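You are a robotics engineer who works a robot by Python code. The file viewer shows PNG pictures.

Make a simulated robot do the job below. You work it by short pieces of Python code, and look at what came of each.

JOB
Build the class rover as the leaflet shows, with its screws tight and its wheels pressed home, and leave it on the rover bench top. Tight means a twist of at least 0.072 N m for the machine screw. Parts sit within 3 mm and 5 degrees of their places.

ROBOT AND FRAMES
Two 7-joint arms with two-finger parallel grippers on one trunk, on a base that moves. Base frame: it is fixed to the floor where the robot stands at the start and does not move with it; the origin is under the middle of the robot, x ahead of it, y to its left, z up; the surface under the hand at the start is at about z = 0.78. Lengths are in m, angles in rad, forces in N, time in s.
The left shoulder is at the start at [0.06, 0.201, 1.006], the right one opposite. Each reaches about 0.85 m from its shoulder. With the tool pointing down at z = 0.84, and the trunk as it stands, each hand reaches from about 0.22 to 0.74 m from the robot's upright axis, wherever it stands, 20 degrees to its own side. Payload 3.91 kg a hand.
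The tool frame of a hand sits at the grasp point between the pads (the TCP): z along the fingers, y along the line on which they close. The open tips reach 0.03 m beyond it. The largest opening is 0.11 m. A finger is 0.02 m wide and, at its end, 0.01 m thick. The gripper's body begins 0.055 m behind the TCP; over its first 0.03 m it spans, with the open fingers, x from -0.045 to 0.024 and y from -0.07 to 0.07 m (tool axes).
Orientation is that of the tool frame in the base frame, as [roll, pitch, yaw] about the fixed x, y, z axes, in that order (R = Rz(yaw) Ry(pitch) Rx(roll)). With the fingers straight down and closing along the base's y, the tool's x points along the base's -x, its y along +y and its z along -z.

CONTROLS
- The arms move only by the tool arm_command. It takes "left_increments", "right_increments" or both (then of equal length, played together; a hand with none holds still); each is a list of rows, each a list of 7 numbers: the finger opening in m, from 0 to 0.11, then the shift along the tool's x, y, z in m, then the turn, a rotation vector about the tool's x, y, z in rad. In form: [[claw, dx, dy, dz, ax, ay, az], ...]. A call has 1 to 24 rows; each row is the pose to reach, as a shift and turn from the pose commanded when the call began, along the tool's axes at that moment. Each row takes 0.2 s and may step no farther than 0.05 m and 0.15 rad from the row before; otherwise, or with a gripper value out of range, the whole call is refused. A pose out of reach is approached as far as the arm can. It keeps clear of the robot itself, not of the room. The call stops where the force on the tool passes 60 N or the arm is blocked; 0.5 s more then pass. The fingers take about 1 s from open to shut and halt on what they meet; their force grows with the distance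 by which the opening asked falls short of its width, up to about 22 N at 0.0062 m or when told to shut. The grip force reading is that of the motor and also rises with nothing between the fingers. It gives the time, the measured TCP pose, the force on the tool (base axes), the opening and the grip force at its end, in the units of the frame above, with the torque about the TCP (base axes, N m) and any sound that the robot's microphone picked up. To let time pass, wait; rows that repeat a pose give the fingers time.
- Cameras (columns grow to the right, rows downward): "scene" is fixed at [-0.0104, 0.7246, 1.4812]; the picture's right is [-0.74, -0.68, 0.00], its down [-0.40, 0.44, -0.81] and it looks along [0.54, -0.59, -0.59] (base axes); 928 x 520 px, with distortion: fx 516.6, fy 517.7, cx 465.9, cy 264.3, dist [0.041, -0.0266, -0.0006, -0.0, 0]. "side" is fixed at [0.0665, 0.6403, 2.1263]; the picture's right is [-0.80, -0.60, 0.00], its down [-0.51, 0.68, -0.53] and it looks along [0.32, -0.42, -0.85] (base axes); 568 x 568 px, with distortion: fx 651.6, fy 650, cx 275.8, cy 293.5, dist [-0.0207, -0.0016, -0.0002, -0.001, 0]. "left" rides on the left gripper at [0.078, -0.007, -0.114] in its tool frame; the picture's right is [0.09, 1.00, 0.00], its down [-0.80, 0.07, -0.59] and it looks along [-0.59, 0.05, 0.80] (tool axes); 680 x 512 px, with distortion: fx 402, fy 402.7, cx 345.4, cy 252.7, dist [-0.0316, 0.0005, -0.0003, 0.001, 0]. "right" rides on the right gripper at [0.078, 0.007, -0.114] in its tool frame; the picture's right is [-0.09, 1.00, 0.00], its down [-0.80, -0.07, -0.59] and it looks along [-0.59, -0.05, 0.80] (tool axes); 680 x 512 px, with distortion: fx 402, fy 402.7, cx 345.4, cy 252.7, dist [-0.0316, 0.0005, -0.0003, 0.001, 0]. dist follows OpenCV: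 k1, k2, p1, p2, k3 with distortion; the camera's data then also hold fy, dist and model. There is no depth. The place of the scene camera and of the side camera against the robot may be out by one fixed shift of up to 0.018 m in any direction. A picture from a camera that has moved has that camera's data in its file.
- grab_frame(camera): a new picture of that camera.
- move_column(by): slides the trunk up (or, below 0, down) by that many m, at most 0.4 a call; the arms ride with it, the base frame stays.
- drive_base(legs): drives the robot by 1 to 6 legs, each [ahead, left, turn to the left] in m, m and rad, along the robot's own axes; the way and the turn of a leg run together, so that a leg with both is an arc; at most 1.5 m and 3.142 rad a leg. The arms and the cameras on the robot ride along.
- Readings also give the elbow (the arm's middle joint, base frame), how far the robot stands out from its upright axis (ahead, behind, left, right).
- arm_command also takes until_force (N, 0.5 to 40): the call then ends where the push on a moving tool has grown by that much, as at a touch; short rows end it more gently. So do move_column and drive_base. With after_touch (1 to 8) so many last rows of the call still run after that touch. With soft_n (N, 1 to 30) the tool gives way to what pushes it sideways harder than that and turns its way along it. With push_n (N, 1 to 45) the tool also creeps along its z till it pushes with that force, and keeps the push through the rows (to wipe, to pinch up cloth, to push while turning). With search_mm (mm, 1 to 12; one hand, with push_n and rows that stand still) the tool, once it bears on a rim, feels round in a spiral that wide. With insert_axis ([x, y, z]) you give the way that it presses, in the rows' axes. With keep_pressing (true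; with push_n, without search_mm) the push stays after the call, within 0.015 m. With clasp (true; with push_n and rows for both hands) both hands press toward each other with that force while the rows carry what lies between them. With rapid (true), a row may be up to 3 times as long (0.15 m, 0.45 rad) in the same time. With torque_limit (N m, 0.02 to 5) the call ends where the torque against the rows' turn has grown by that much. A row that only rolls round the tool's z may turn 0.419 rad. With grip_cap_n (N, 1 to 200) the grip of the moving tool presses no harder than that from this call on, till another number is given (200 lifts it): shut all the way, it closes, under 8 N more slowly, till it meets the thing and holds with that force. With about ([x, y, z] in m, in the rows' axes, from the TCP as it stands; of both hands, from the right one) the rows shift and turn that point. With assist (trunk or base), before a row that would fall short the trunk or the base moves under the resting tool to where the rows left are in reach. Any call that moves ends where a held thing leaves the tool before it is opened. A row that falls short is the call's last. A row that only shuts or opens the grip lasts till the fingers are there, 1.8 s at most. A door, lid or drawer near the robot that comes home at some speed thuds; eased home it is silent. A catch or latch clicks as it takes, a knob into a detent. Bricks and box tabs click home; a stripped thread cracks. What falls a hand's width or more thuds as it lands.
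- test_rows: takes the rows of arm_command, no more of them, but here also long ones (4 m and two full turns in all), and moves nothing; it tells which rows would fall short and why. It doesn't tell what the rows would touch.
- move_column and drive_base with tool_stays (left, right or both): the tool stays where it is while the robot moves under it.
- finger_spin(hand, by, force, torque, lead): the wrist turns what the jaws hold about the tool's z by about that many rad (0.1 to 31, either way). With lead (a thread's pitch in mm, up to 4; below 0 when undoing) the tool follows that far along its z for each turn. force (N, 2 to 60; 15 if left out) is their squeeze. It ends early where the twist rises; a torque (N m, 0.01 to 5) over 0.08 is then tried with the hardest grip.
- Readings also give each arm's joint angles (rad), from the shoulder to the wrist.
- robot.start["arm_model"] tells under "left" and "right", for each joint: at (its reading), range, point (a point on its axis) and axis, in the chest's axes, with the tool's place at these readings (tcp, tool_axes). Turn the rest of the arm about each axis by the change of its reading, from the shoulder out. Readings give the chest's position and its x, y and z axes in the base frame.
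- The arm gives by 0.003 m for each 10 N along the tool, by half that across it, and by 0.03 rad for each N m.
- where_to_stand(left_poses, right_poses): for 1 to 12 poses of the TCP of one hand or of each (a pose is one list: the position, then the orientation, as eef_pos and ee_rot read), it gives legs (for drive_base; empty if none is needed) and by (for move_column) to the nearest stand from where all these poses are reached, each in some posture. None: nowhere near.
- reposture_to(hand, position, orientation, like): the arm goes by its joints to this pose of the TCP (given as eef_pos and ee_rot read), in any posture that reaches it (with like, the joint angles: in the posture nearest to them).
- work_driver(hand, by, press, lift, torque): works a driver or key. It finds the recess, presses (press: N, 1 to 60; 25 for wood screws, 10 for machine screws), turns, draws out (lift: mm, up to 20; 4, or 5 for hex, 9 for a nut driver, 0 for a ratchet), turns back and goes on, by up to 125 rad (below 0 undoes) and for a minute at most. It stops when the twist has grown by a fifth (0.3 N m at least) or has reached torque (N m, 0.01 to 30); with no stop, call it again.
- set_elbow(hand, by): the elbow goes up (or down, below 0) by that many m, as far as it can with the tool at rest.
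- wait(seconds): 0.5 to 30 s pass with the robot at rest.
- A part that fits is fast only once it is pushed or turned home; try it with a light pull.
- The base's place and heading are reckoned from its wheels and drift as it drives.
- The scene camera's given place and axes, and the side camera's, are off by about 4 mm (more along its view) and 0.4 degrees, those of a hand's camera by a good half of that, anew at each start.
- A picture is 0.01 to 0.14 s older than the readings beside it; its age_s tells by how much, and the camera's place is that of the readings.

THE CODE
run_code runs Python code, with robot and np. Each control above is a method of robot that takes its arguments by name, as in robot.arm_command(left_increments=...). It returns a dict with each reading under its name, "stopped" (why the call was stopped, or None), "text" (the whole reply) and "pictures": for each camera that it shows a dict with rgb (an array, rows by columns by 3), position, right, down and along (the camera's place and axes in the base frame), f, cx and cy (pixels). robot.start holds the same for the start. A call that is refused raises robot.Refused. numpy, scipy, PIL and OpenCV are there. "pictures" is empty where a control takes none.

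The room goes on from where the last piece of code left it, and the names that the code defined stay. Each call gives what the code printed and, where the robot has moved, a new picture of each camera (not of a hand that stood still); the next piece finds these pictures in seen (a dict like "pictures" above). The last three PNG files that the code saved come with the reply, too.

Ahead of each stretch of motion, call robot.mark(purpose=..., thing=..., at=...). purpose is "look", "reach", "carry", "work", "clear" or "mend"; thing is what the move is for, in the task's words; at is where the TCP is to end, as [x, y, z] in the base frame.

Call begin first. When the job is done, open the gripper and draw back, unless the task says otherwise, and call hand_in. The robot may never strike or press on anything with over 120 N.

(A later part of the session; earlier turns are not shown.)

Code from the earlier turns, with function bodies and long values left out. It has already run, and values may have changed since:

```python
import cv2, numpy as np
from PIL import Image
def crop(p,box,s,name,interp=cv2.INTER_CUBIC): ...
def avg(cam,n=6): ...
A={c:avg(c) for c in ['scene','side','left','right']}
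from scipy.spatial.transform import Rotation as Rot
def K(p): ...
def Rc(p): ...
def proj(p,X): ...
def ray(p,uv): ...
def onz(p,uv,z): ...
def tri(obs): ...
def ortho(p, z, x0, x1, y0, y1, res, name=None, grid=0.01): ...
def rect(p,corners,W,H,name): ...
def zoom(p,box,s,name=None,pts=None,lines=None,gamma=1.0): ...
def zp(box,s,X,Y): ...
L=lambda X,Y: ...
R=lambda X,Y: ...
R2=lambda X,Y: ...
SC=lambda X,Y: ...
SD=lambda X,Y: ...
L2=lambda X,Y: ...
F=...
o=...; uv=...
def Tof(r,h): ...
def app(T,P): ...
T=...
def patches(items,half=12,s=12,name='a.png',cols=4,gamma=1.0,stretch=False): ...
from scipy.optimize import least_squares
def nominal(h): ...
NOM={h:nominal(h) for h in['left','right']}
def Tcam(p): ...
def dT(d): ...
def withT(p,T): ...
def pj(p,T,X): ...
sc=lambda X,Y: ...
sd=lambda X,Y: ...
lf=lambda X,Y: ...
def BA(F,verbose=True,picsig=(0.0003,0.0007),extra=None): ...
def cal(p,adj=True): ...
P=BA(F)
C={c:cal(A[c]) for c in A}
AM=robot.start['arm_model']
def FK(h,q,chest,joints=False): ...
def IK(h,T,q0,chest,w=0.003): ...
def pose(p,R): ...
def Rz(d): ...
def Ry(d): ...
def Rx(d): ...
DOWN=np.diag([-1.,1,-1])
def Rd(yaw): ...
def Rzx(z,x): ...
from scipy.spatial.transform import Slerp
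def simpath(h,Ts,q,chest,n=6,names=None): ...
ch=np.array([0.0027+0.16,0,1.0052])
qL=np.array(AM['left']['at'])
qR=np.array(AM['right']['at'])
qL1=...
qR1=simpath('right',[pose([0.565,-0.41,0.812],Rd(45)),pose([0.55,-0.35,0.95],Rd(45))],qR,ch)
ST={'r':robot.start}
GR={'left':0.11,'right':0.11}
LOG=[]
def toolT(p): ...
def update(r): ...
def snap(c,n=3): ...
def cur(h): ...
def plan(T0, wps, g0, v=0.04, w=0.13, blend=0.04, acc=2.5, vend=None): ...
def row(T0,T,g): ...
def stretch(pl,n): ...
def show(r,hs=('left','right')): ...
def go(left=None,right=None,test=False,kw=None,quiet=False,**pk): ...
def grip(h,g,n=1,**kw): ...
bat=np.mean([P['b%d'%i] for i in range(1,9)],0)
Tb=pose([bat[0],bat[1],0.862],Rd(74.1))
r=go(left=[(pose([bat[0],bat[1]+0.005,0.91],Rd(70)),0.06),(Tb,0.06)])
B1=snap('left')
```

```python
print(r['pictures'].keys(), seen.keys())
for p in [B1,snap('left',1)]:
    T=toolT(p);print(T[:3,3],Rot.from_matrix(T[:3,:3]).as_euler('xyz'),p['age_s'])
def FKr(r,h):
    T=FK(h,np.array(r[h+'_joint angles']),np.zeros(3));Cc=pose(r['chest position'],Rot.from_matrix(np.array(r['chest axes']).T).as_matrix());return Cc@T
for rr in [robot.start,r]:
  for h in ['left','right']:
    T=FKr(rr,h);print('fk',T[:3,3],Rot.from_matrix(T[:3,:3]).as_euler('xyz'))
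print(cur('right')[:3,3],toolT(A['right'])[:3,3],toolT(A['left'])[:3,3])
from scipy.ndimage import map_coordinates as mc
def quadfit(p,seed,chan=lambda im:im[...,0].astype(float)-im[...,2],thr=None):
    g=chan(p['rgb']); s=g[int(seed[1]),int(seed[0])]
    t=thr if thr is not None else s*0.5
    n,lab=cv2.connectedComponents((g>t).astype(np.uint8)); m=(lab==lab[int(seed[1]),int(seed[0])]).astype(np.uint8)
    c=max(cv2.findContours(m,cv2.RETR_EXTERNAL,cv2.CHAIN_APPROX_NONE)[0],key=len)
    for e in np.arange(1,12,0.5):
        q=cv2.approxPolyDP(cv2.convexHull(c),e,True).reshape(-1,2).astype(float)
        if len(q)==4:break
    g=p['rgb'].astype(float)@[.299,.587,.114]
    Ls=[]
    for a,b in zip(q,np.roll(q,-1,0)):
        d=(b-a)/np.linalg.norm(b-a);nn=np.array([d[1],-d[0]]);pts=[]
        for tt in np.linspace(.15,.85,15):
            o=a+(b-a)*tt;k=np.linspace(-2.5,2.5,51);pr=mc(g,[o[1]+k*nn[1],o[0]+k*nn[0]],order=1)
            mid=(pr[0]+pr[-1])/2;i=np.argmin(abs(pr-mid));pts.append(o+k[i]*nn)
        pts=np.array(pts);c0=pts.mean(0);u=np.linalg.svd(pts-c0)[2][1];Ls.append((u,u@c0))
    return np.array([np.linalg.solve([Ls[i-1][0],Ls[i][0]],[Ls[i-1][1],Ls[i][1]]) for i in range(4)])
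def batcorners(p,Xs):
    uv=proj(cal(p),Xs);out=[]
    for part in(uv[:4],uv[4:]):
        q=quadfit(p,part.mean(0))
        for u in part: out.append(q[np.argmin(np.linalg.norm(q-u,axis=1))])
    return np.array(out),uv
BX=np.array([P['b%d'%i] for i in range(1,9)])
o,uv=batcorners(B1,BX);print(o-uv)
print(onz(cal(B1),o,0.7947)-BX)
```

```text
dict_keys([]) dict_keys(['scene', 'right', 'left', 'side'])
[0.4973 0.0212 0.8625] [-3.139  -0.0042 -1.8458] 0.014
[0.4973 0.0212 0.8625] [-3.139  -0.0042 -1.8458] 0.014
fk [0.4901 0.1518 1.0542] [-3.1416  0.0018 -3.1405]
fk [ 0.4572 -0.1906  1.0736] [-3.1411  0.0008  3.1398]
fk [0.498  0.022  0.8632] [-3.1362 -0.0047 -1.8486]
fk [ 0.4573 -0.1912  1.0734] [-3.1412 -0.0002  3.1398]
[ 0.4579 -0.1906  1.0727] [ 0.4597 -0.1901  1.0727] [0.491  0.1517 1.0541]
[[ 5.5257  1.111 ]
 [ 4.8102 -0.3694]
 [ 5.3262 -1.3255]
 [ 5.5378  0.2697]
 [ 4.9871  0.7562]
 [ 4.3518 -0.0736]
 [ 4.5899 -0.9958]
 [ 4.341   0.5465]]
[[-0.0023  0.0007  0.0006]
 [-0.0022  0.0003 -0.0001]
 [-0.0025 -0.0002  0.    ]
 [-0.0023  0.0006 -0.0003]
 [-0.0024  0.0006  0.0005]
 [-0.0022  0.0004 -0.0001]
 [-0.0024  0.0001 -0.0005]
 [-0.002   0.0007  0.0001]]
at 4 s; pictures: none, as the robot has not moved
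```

```python
def Tmean(Ts,w=None):
    return pose(np.average([T[:3,3] for T in Ts],0,w),Rot.from_matrix([T[:3,:3] for T in Ts]).mean(w).as_matrix())
def fuse(p,r):
    h=p['cam']
    if h in NOM:
        T=Tmean([toolT(p),Tof(r,h)]);p.update(withT(p,T@NOM[h]));p['T']=T;p['w']=r[h+'_grip_width']
    return p
def snap(c,n=3):
    p=avg(c,n);p['cam']=c;return fuse(p,ST['r'])
def cur(h): return snap(h,1)['T']
for h in NOM: fuse(A[h],robot.start)
fuse(B1,ST['r'])
for i in range(8): F['b%d'%(i+1)].append((B1,tuple(o[i])))
for pp,j in((A['left'],0),(A['right'],1)):
    oo,_=batcorners(pp,BX)
    for i in range(8): F['b%d'%(i+1)][j]=(pp,tuple(oo[i]))
P=BA(F,False,picsig=(0.0005,0.001))
BX=np.array([P['b%d'%i] for i in range(1,9)]);print(BX,P['soF'],P['soR'],P['rack1'],B1['adj'])
zb=BX[:,2].mean()
X=onz(cal(B1,False),o,zb-B1['adj'][:3]@Rc(B1)[:,2]);c=X.mean(0);d=(X[4:]-X[:4]).mean(0);yb=np.degrees(np.arctan2(d[1],d[0]));print(c,yb,B1['T'][:3,3])
print([np.round(np.linalg.norm(BX[a]-BX[b])*1000,2) for a,b in[(0,5),(3,6),(0,3),(5,6),(0,1),(4,5)]])
```

```text
left [-0.13  0.03  1.7   1.09  1.06 -2.21] +- [0.2 0.4 0.8 2.2 1.4 0.6]
right [-1.66 -0.21 -3.25  2.67  0.24 -3.59] +- [0.2 0.4 0.8 2.2 1.2 0.6]
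scene [ 7.85  1.16 10.37 -2.98  2.21 -7.69] +- [4.1 3.7 4.8 3.4 3.5 3.6]
side [ 7.24  0.01 -1.77  1.09  3.8  -3.33] +- [5.4 5.  4.9 3.1 3.4 2.3]
shift [-0.0041 -0.006  -0.0025] g [ 0.0228  0.0251  0.0457 -0.0627] f [0.0096 0.0552 0.03  ] cost 26.87511287008211 260
[[ 0.4783  0.0002  0.7951]
 [ 0.4824  0.0149  0.7951]
 [ 0.5076  0.0076  0.795 ]
 [ 0.5033 -0.0071  0.7952]
 [ 0.4891  0.0379  0.7948]
 [ 0.4933  0.0523  0.7954]
 [ 0.5185  0.0452  0.7949]
 [ 0.5144  0.0305  0.7953]] [0.5636 0.2881 0.8164] [0.5975 0.2889 0.8157] [ 0.5331 -0.1191  0.7804] [-0.0004 -0.     -0.0001  0.     -0.0003 -0.    ]
[0.4979 0.0229 0.795 ] 73.8102531521463 [0.498  0.0219 0.862 ]
[np.float64(54.22), np.float64(54.44), np.float64(26.11), np.float64(26.21), np.float64(15.24), np.float64(15.07)]
at 4 s; pictures: none, as the robot has not moved
```

```python
r=go(left=[(pose([c[0],c[1],0.813],Rd(yb)),0.046)],v=0.02)
B2=snap('left')
r=grip('left',0.0)
B3=snap('left')
```

```text
t 6.1 stopped: None
  left [0.499, 0.0246, 0.8138] [3.139, 0.001, -1.854] F [-0.6, -0.7, 0.2] M [0.02, 0.04, -0.02] w 0.0461 0.1 q [-0.54, 0.97, -0.26, 1.52, -0.16, 0.81, 1.78]
   > left joints allow a turn about the tool's z of: [5.411, -1.92]
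  err mm [1.71 1.19 0.55] deg [ 0.08  0.07 -0.11] read-cam [-0.64  0.55  0.25]
t 6.9 stopped: None
  left [0.4992, 0.0249, 0.8135] [3.137, 0.001, -1.854] F [0.1, -0.8, 0.3] M [-0.01, -0.03, -0.01] w 0.0311 22.0 q [-0.54, 0.97, -0.26, 1.52, -0.16, 0.81, 1.78]
   > left joints allow a turn about the tool's z of: [5.411, -1.92]
at 7 s; pictures: scene, left, side
```

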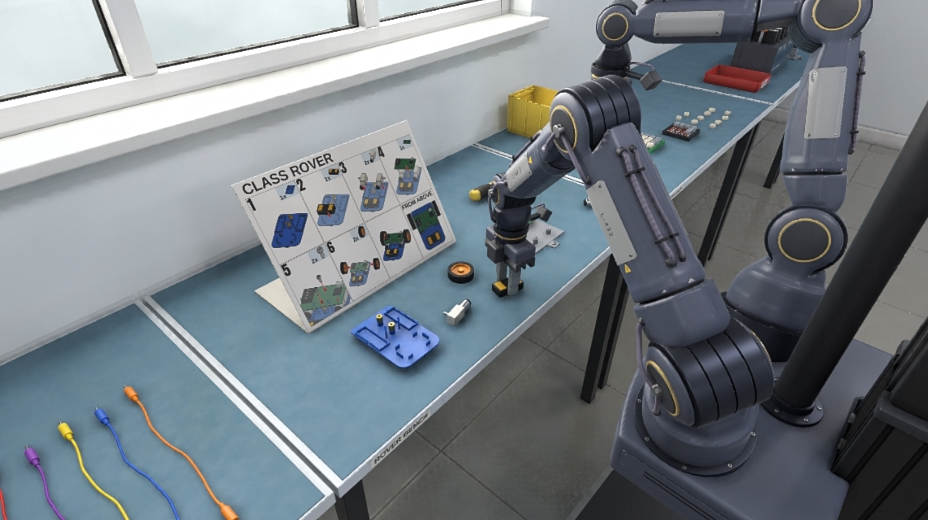

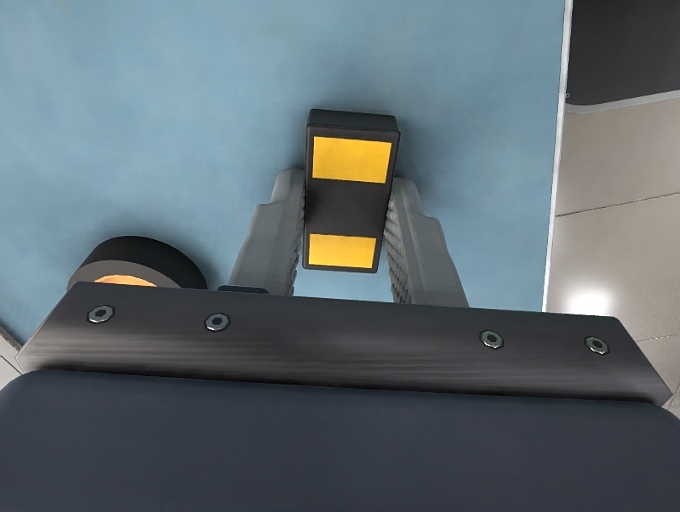

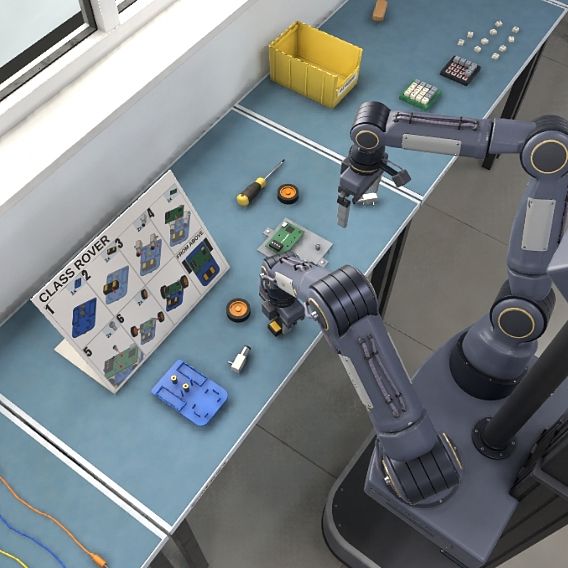

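```python
def fitpose(obs,T0,prior=None):
    # obs: list of (calibrated picture, model points, uv)
    def f(d):
        T=T0@dT(d);e=[(pj(p,Tcam(p),app(T,M))-uv).ravel() for p,M,uv in obs]
        if prior is not None:e.append(d/np.array(prior)*0.3)
        return np.concatenate(e)
    s=least_squares(f,np.zeros(6),x_scale=1e-3);return T0@dT(s.x),np.sqrt(np.mean(s.fun**2))
def desc(T): return str(np.round(T[:3,3]*1000,2))+' '+str(np.round(Rot.from_matrix(T[:3,:3]).as_euler('xyz',degrees=True),2))
inv=np.linalg.inv
BM=np.array([[-.02715,-.01308,0],[-.012,-.01308,0],[-.012,.01308,0],[-.02715,.01308,0],[.012,-.01308,0],[.02715,-.01308,0],[.02715,.01308,0],[.012,.01308,0]])*[1,-1,1]
Tb0=pose(c,Rz(yb));print(np.abs(app(Tb0,BM)-BX).max())
for p in [B1,B2,B3]:
    oo,_=batcorners(p,BX);T,e=fitpose([(cal(p,False),BM,oo)],Tb0,[1,1,1,.003,.003,1]);print('world',desc(T),round(e,2),' tool',desc(inv(p['T'])@T))
Hbat=inv(B3['T'])@T
for l in LOG: print(desc(FKr(l,'left')))
for p in [B1,B2,B3]: print(desc(p['T']))
```

```text
0.0005150297175462448
world [497.93  22.86 795.03] [-0.   -0.01 73.84] 0.12  tool [-1.22  0.45 66.99] [-179.85    0.3  -179.57]
world [498.73  23.75 794.99] [-0.1  -0.01 73.84] 0.11  tool [ 0.57  0.76 18.55] [179.82  -0.05 179.86]
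world [499.61  23.86 795.02] [-0.09 -0.   73.84] 0.13  tool [ 0.62 -0.01 18.3 ] [179.7   -0.07 179.85]
[498.    21.97 863.24] [-179.69   -0.27 -105.92]
[498.53  23.37 814.49] [-179.97    0.05 -106.4 ]
[498.98  24.22 814.64] [ 179.94    0.07 -106.28]
[497.96  21.94 862.03] [-179.85   -0.29 -105.73]
[499.64  24.05 813.55] [ 179.91    0.06 -106.3 ]
[499.83  24.42 813.32] [ 179.79    0.08 -106.31]
at 7 s; pictures: none, as the robot has not moved
```

```python
d=P['soR']-P['soF'];print(np.degrees(np.arctan2(d[1],d[0])))
TCH=pose([0.5530,0.2879,0.7946],Rz(1.3))
Tgoal=TCH@pose([-0.0445,0,0.0175],Rz(90))@inv(Hbat)
print(desc(Tgoal))
def up(T,dz): T=T.copy();T[2,3]+=dz;return T
T0=cur('left')
robot.mark(purpose='carry',thing='battery',at=Tgoal[:3,3].tolist())
r=go(left=[(up(T0,0.07),0),(up(Tgoal,0.06),0),(up(Tgoal,0.016),0)],blend=0.035)
B4=snap('left')
zoom(B4,(100,20,560,320),3,'a.png')
```

```text
1.2987658501597603
[508.59 287.49 830.4 ] [179.7    0.07 -88.85]
t 9.7 stopped: None
  left [0.509, 0.288, 0.8462] [3.138, 0.003, -1.553] F [0.8, 0.7, -0.2] M [0.01, 0.03, -0.01] w 0.0311 22.5 q [-0.13, 0.7, -0.39, 1.58, -0.13, 0.85, 1.5]
   > left joints allow a turn about the tool's z of: [5.061, -2.269]
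  err mm [ 0.3   0.13 -0.18] deg [ 0.09 -0.06 -0.08] read-cam [ 0.12  0.37 -0.02]
at 10 s; pictures: scene, left, side, a.png
```

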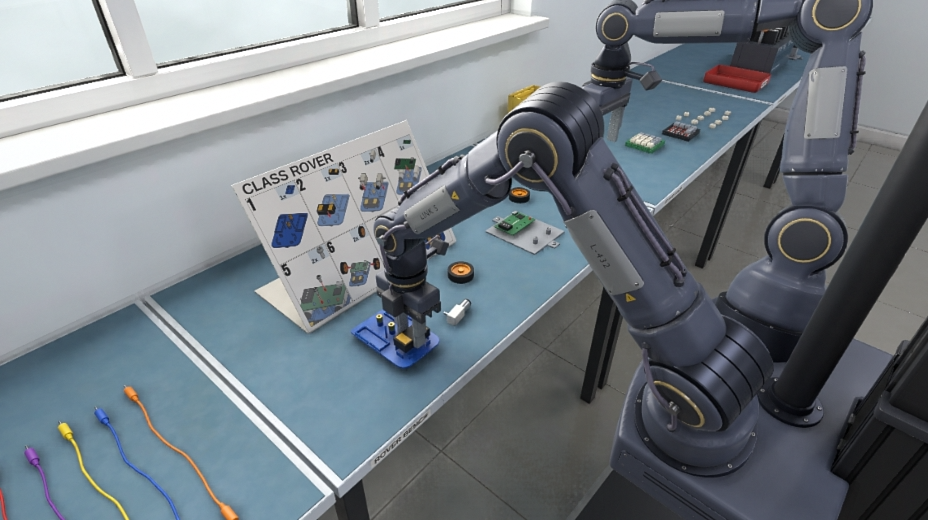

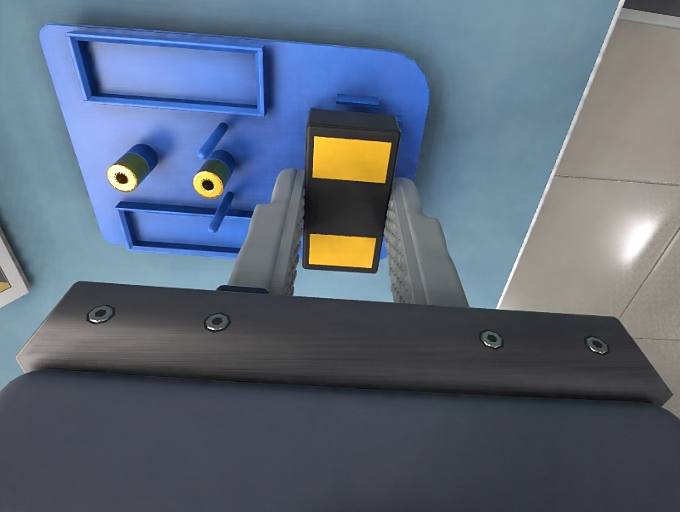

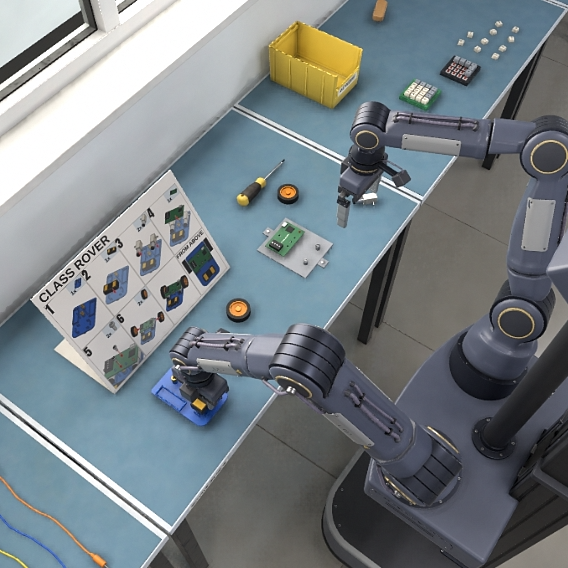

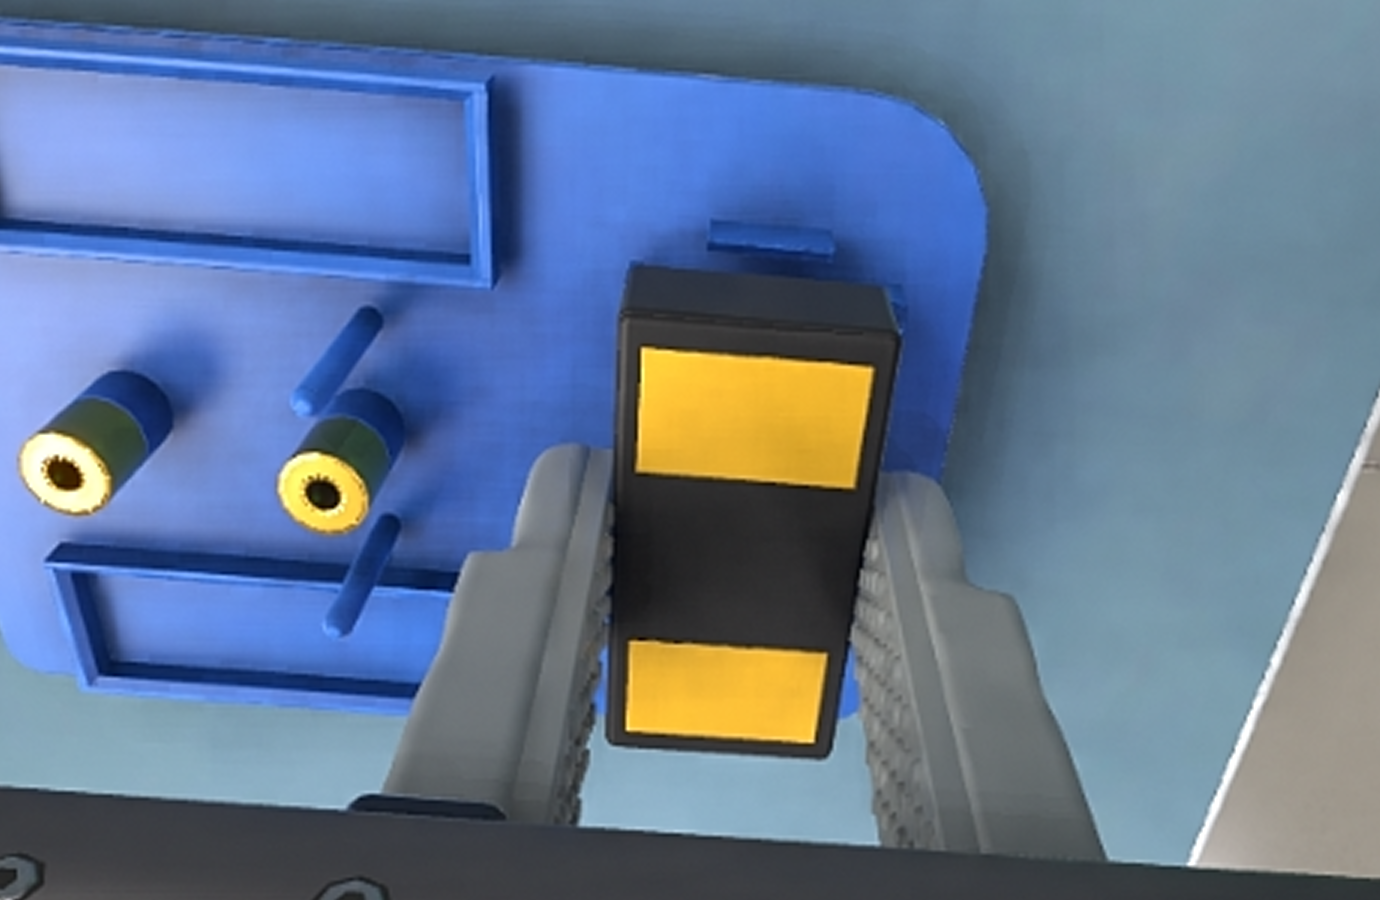

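```python
zoom(B4,(30,15,280,270),5,'a.png')
zoom(B4,(290,30,450,150),8,'b.png')
def blob(p,uv,r=6,dark=True):
    g=p['rgb'].astype(float).mean(2);u,v=int(round(uv[0])),int(round(uv[1]))
    w=g[v-r:v+r+1,u-r:u+r+1]; w=cv2.resize(w,None,fx=4,fy=4,interpolation=cv2.INTER_CUBIC)
    t=(np.percentile(w,3)+np.percentile(w,90))/2 if dark else (np.percentile(w,10)+np.percentile(w,97))/2
    m=(w<t) if dark else (w>t)
    n,lab=cv2.connectedComponents(m.astype(np.uint8));k=lab[w.shape[0]//2,w.shape[1]//2]
    ys,xs=np.nonzero(lab==k);return ((xs.mean()+.5)/4-.5+u-r,(ys.mean()+.5)/4-.5+v-r)
def discfit(p,uv,r=25):
    # outer ellipse of a brass standoff top
    im=p['rgb'].astype(float);g=im[...,0];u,v=int(round(uv[0])),int(round(uv[1]))
    w=cv2.resize(g[v-r:v+r+1,u-r:u+r+1],None,fx=4,fy=4,interpolation=cv2.INTER_CUBIC)
    m=(w>155).astype(np.uint8);c=max(cv2.findContours(m,cv2.RETR_EXTERNAL,cv2.CHAIN_APPROX_NONE)[0],key=cv2.contourArea)
    (x,y),ax,_=cv2.fitEllipse(c);return ((x+.5)/4-.5+u-r,(y+.5)/4-.5+v-r),np.array(ax)/4
for q in [(122,178),(208,184)]: print(discfit(B4,q,20),blob(B4,q,9))
print(proj(cal(B4),[P['soR'],P['soF']]))
```

```text
((119.5129280090332, 176.29834747314453), array([25.1876, 36.7337])) (np.float64(121.2650730816078), np.float64(178.0404993909866))
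((207.34800338745117, 184.10334587097168), array([24.4605, 31.496 ])) (np.float64(207.3946989109545), np.float64(184.48086162716208))
[[120.4197 176.8418]
 [206.686  183.7689]]
at 10 s; pictures: a.png, b.png
```

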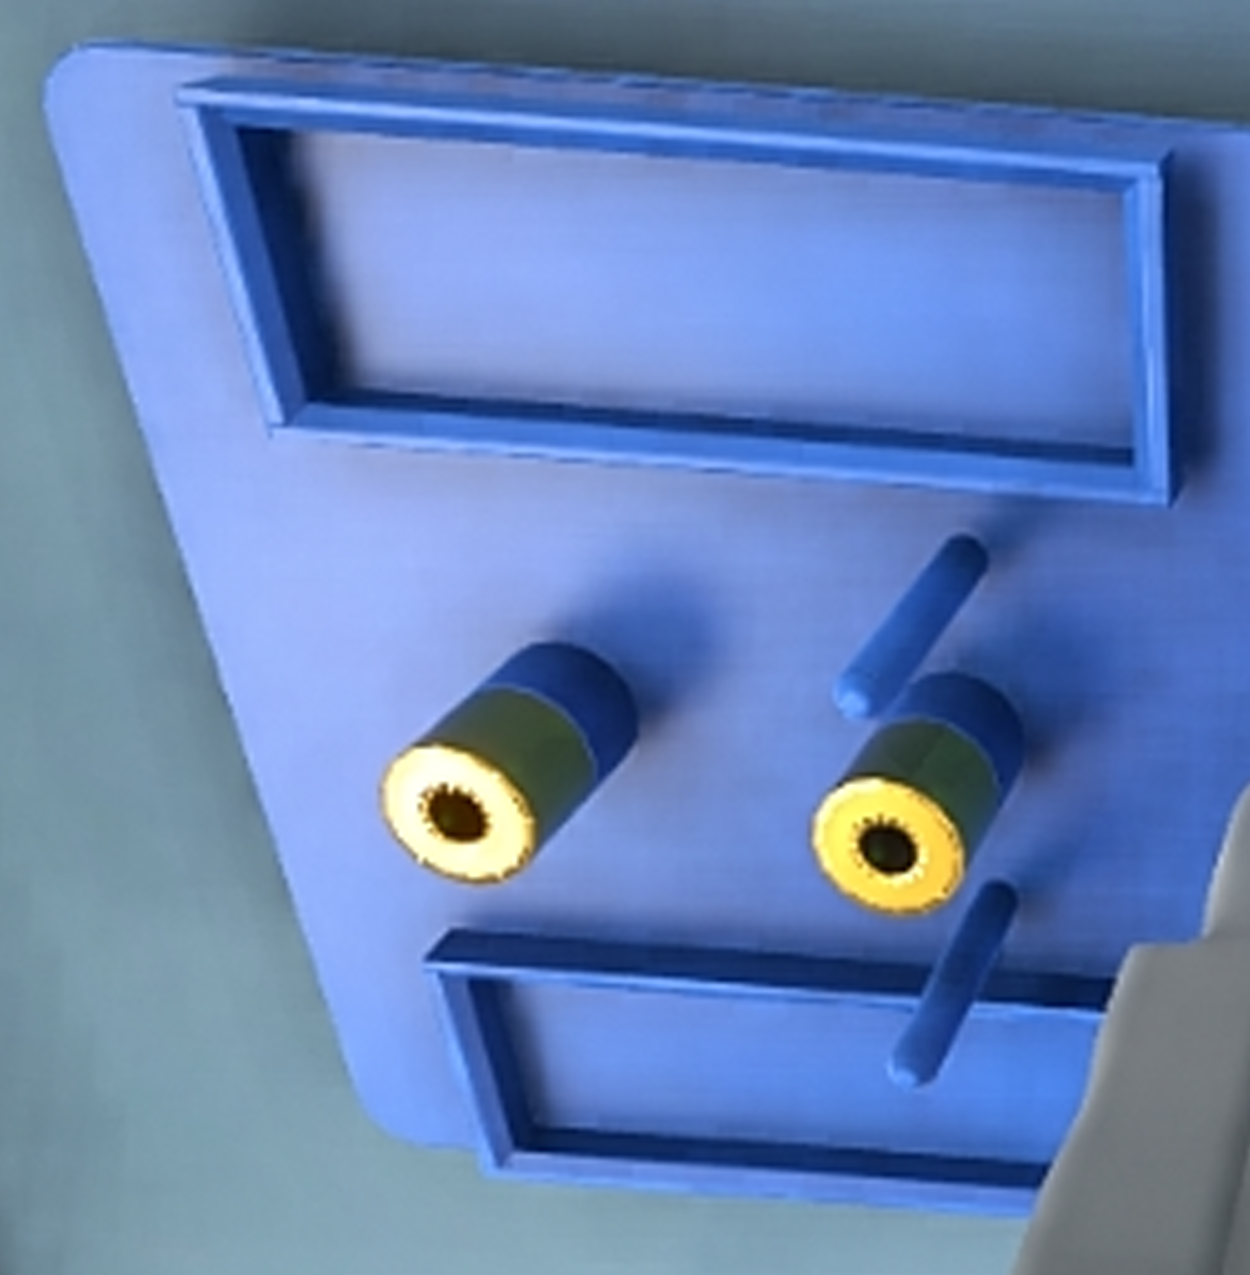

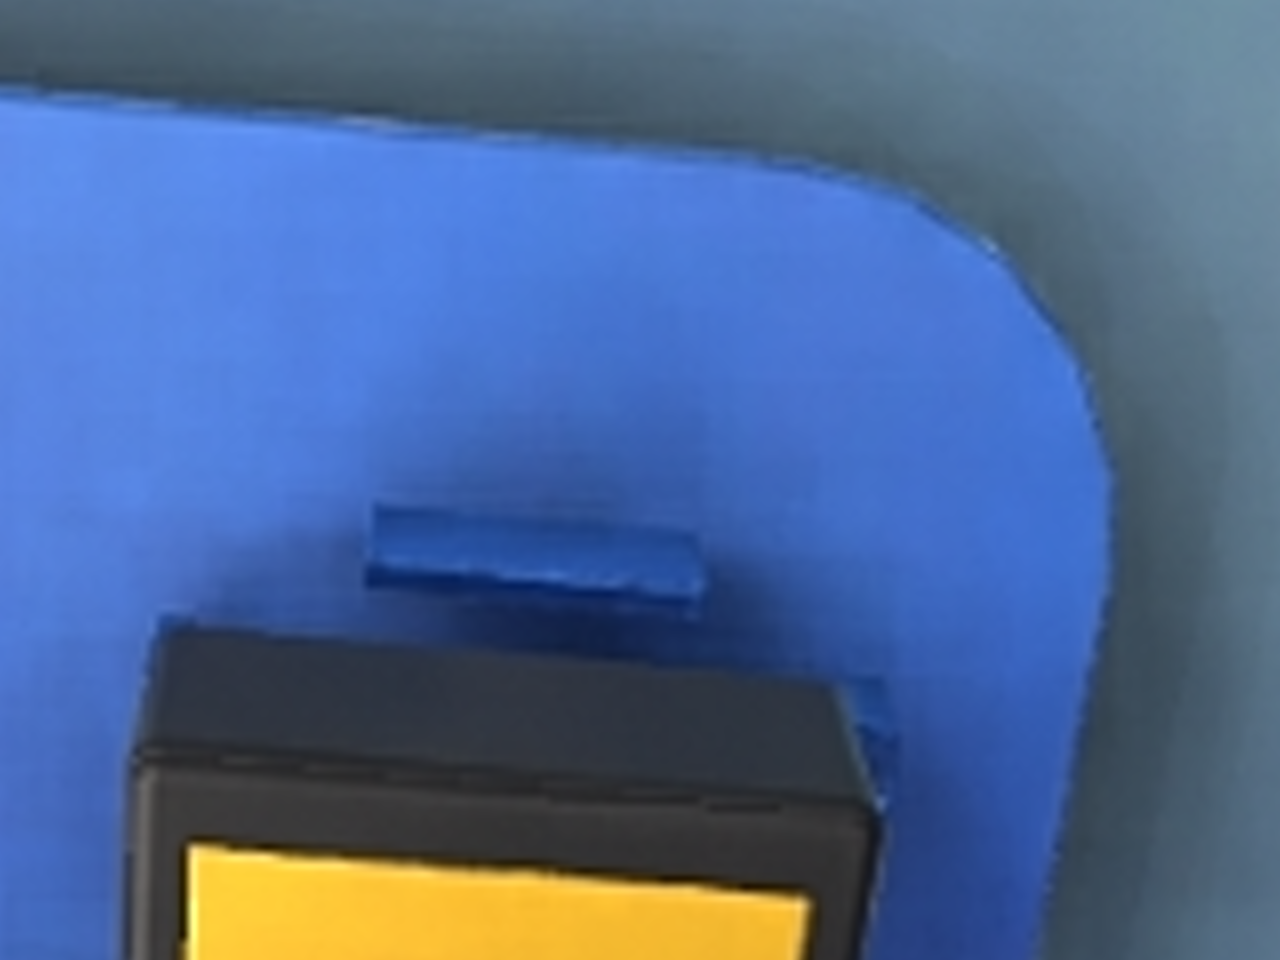

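```python
b4=lambda X,Y:(B4,zp((30,15),5,X,Y))
for k,q in dict(soR=(458,812),soF=(889,845),pinRt=(852,695),pinRb=(963,557),pinLt=(911,1068),pinLb=(995,901)).items(): F[k].append(b4(*q))
F['pRro']=[b4(179,99),lf(118,1155)];F['pRfo']=[b4(1161,167),lf(216,641)];F['pRfi']=[b4(1171,505),lf(425,655)];F['pRri']=[b4(272,433),lf(301,1165)]
o2,_=batcorners(B2,BX)
for i in range(8): F['b%d'%(i+1)].append((B2,tuple(o2[i])))
P=BA(F,False,picsig=(0.0005,0.001))
mid=(P['pinLb']+P['pinRb'])/2
TCH=pose([0.5530,0.2879,0.7946],Rz(1.3))
for k in ['soR','soF','pinRt','pinRb','pinLt','pinLb','pRro','pRfo','pRfi','pRri']: print(k,P[k],np.round(app(inv(TCH),P[k])*1000,2))
print(B4['adj'],A['left']['adj'])
def orthoT(p,T,z,u0,u1,v0,v1,res,name=None,grid=0.01):
    return ortho(withT(p,inv(T)@Tcam(p)),z,u0,u1,v0,v1,res,name,grid)
orthoT(cal(B4),TCH,0,-0.08,0.08,-0.055,0.055,0.00013,'a.png',0.005)
orthoT(cal(A['left']),TCH,0,-0.08,0.08,-0.055,0.055,0.00013,'b.png',0.005);
```

```text
left [-0.17 -0.05  1.27  0.33  1.35 -2.29] +- [0.2 0.4 0.8 1.9 1.3 0.6]
right [-1.65 -0.29 -3.7   1.91  0.2  -3.54] +- [0.2 0.4 0.8 1.9 1.2 0.6]
scene [ 6.57  1.72  6.99 -2.85  2.77 -9.29] +- [4.  3.7 4.2 3.3 3.5 3.4]
side [ 6.28  1.14 -5.38  1.62  4.12 -3.36] +- [5.4 4.9 4.2 3.1 3.4 2.2]
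shift [-0.0047 -0.0035 -0.0012] g [ 0.0228  0.0252  0.0459 -0.0628] f [0.0096 0.0554 0.0301] cost 34.82333263342706 316
soR [0.5982 0.2899 0.8144] [45.25  0.94 19.83]
soF [0.5639 0.289  0.8151] [10.91  0.83 20.51]
pinRt [0.5627 0.2726 0.8234] [  9.39 -15.48  28.82]
pinRb [0.5621 0.273  0.7934] [  8.73 -15.13  -1.23]
pinLt [0.5614 0.3049 0.8229] [ 8.8  16.79 28.26]
pinLb [0.5612 0.3052 0.7939] [ 8.59 17.13 -0.74]
pRro [0.6157 0.2425 0.7982] [ 61.64 -46.81   3.59]
pRfo [0.5436 0.2393 0.8037] [-10.5  -48.36   9.13]
pRfi [0.5429 0.2632 0.8042] [-10.62 -24.51   9.63]
pRri [0.6103 0.2637 0.8061] [ 56.75 -25.48  11.49]
[-0.      0.0001 -0.0003  0.      0.      0.    ] [ 0.0002  0.      0.0002 -0.0004  0.0005  0.0002]
at 10 s; pictures: a.png, b.png
```

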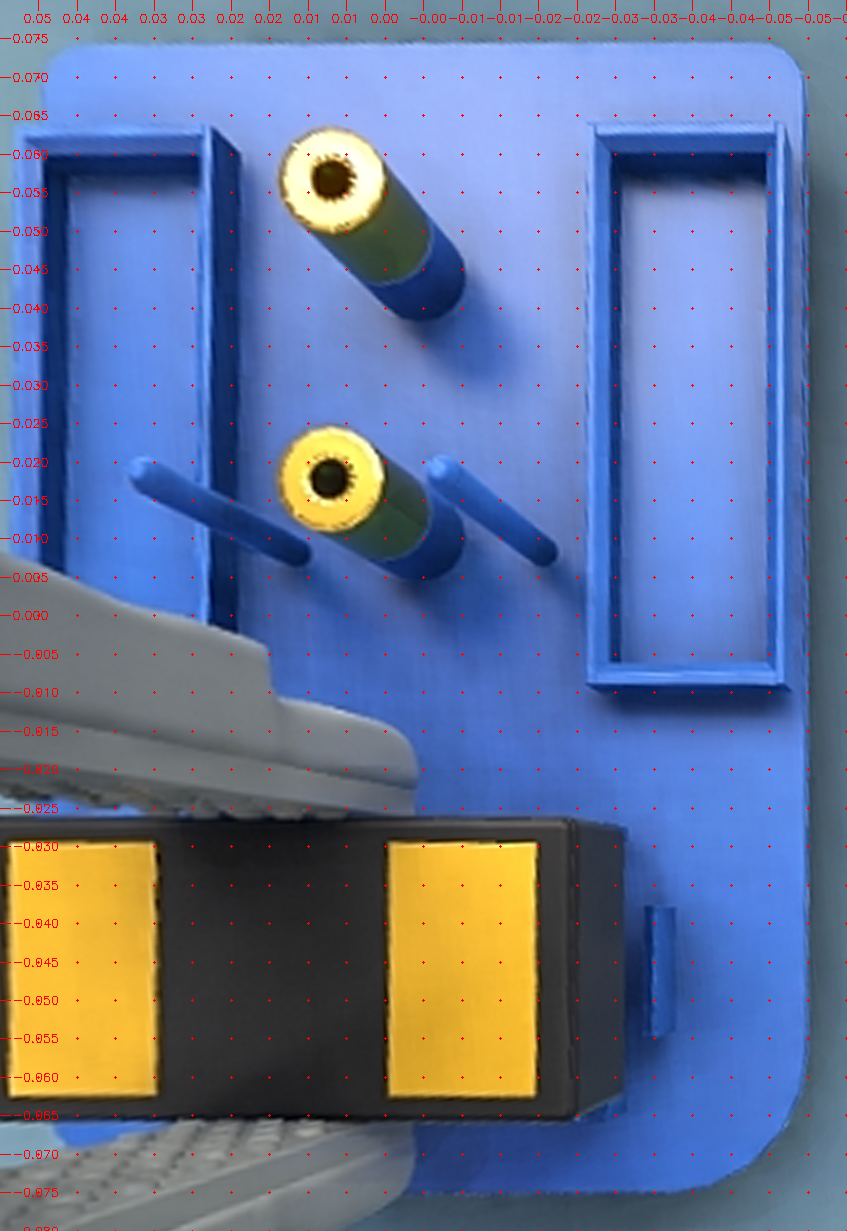

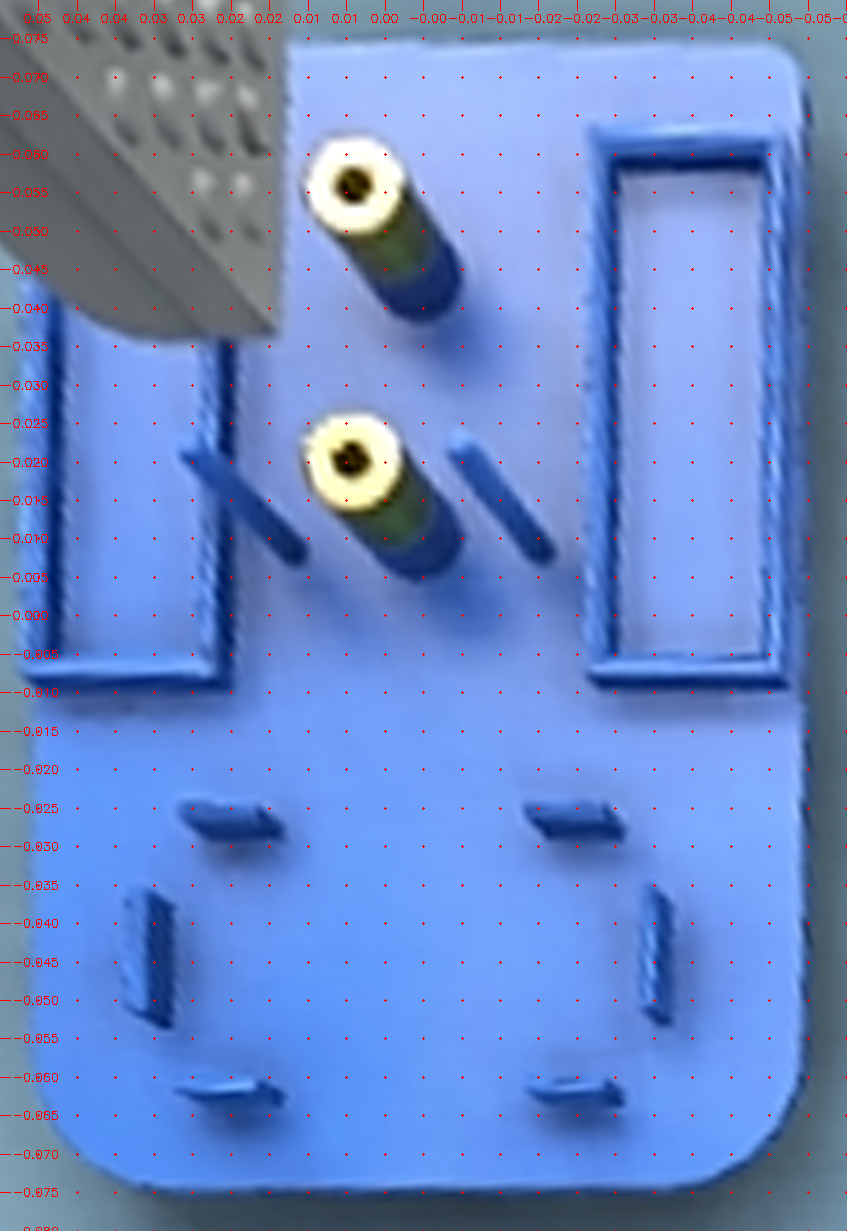

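```python
BX=np.array([P['b%d'%i] for i in range(1,9)]);print([np.round(np.linalg.norm(BX[a]-BX[b])*1000,2) for a,b in[(0,5),(3,6),(0,3),(5,6)]],BX[:,2].mean(),P['rack1'])
o4,_=batcorners(B4,app(B4['T']@Hbat,BM))
Tb4,e=fitpose([(cal(B4),BM,o4)],B4['T']@Hbat,[1,1,1,.003,.003,1]);print(desc(inv(TCH)@Tb4),e)
TCH=TCH@pose([-0.0001,0.0009,-0.0009],Rz(0.1))
seat=TCH@pose([-0.0459,0.0001,0.0175],Rz(90))
dlt=seat[:3,3]-Tb4[:3,3];print(dlt)
T0=cur('left')
T1=T0.copy();T1[:2,3]+=dlt[:2];T1[:3,:3]=Rz(0.2)@T1[:3,:3]
rows=[row(T0,up(T1,-0.003),0),row(T0,up(T1,-0.006),0)]+[row(T0,up(T1,-z),0) for z in np.arange(0.009,-dlt[2]+0.003,0.003)]
r=update(robot.arm_command(left_increments=rows,until_force=5));show(r,['left'])
B5=snap('left');print(desc(B5['T']),desc(T0))
```

```text
[np.float64(54.31), np.float64(54.51), np.float64(26.15), np.float64(26.22)] 0.7950497498397373 [ 0.5333 -0.1189  0.7803]
[-44.12  -0.22  33.94] [-0.1  -0.12 89.95] 0.10771760060868873
[-0.0019  0.0011 -0.0173]
t 11.2 stopped: stopped in row 5 (left hand): the force on the tool changed by as much as was asked; the commanded pose now lies on the row's line, as far along as the tool got
  left [0.5069, 0.2889, 0.839] [3.137, 0.003, -1.553] F [0.2, 0.5, -0.8] M [-0.02, 0.01, 0.04] w 0.0311 21.5 q [-0.12, 0.7, -0.4, 1.59, -0.13, 0.83, 1.49]
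   > left joints allow a turn about the tool's z of: [5.061, -2.269]
   > stopped in row 5 (left hand): the force on the tool changed by as much as was asked; the commanded pose now lies on the row's line, as far along as the tool got
[506.49 288.44 839.32] [179.71   0.2  -88.91] [508.88 287.63 846.22] [179.77   0.16 -88.93]
at 11 s; pictures: scene, left, side
```

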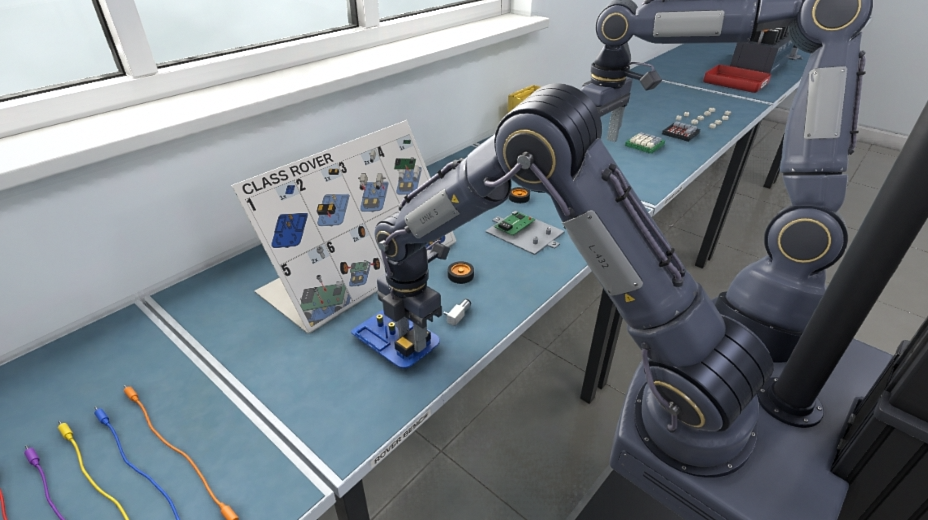

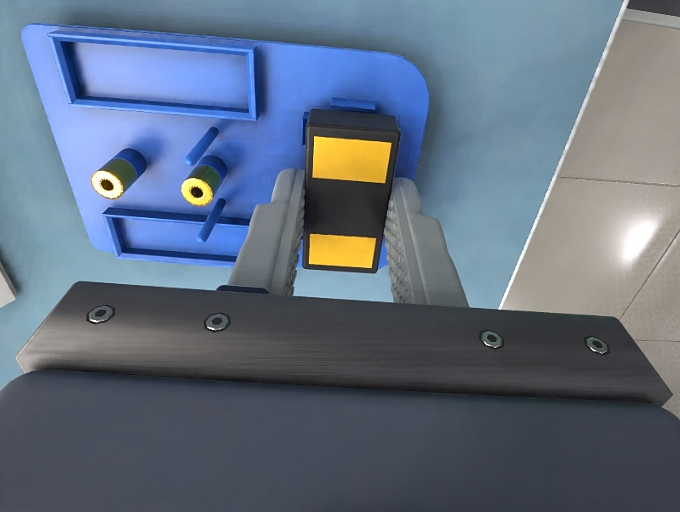

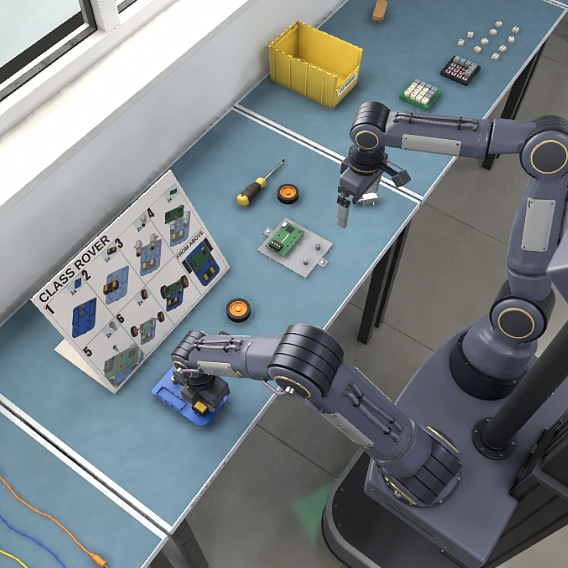

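```python
zoom(B5,(270,60,450,290),6,'a.png',gamma=0.7)
orthoT(cal(B5),TCH,0,-0.08,0.08,-0.055,0.055,0.00013,'b.png',0.005)
S5=snap('scene');D5=snap('side')
a=zoom(S5,(345,295,450,375),7,gamma=0.8);b=zoom(A['scene'],(345,295,450,375),7,gamma=0.8)
c_=zoom(D5,(140,350,245,435),7,gamma=.8);d_=zoom(A['side'],(140,350,245,435),7,gamma=.8)
Image.fromarray(np.vstack([np.hstack([a,b]),np.hstack([c_,d_])])).save('c.png')
```

```text
at 11 s; pictures: a.png, b.png, c.png
```

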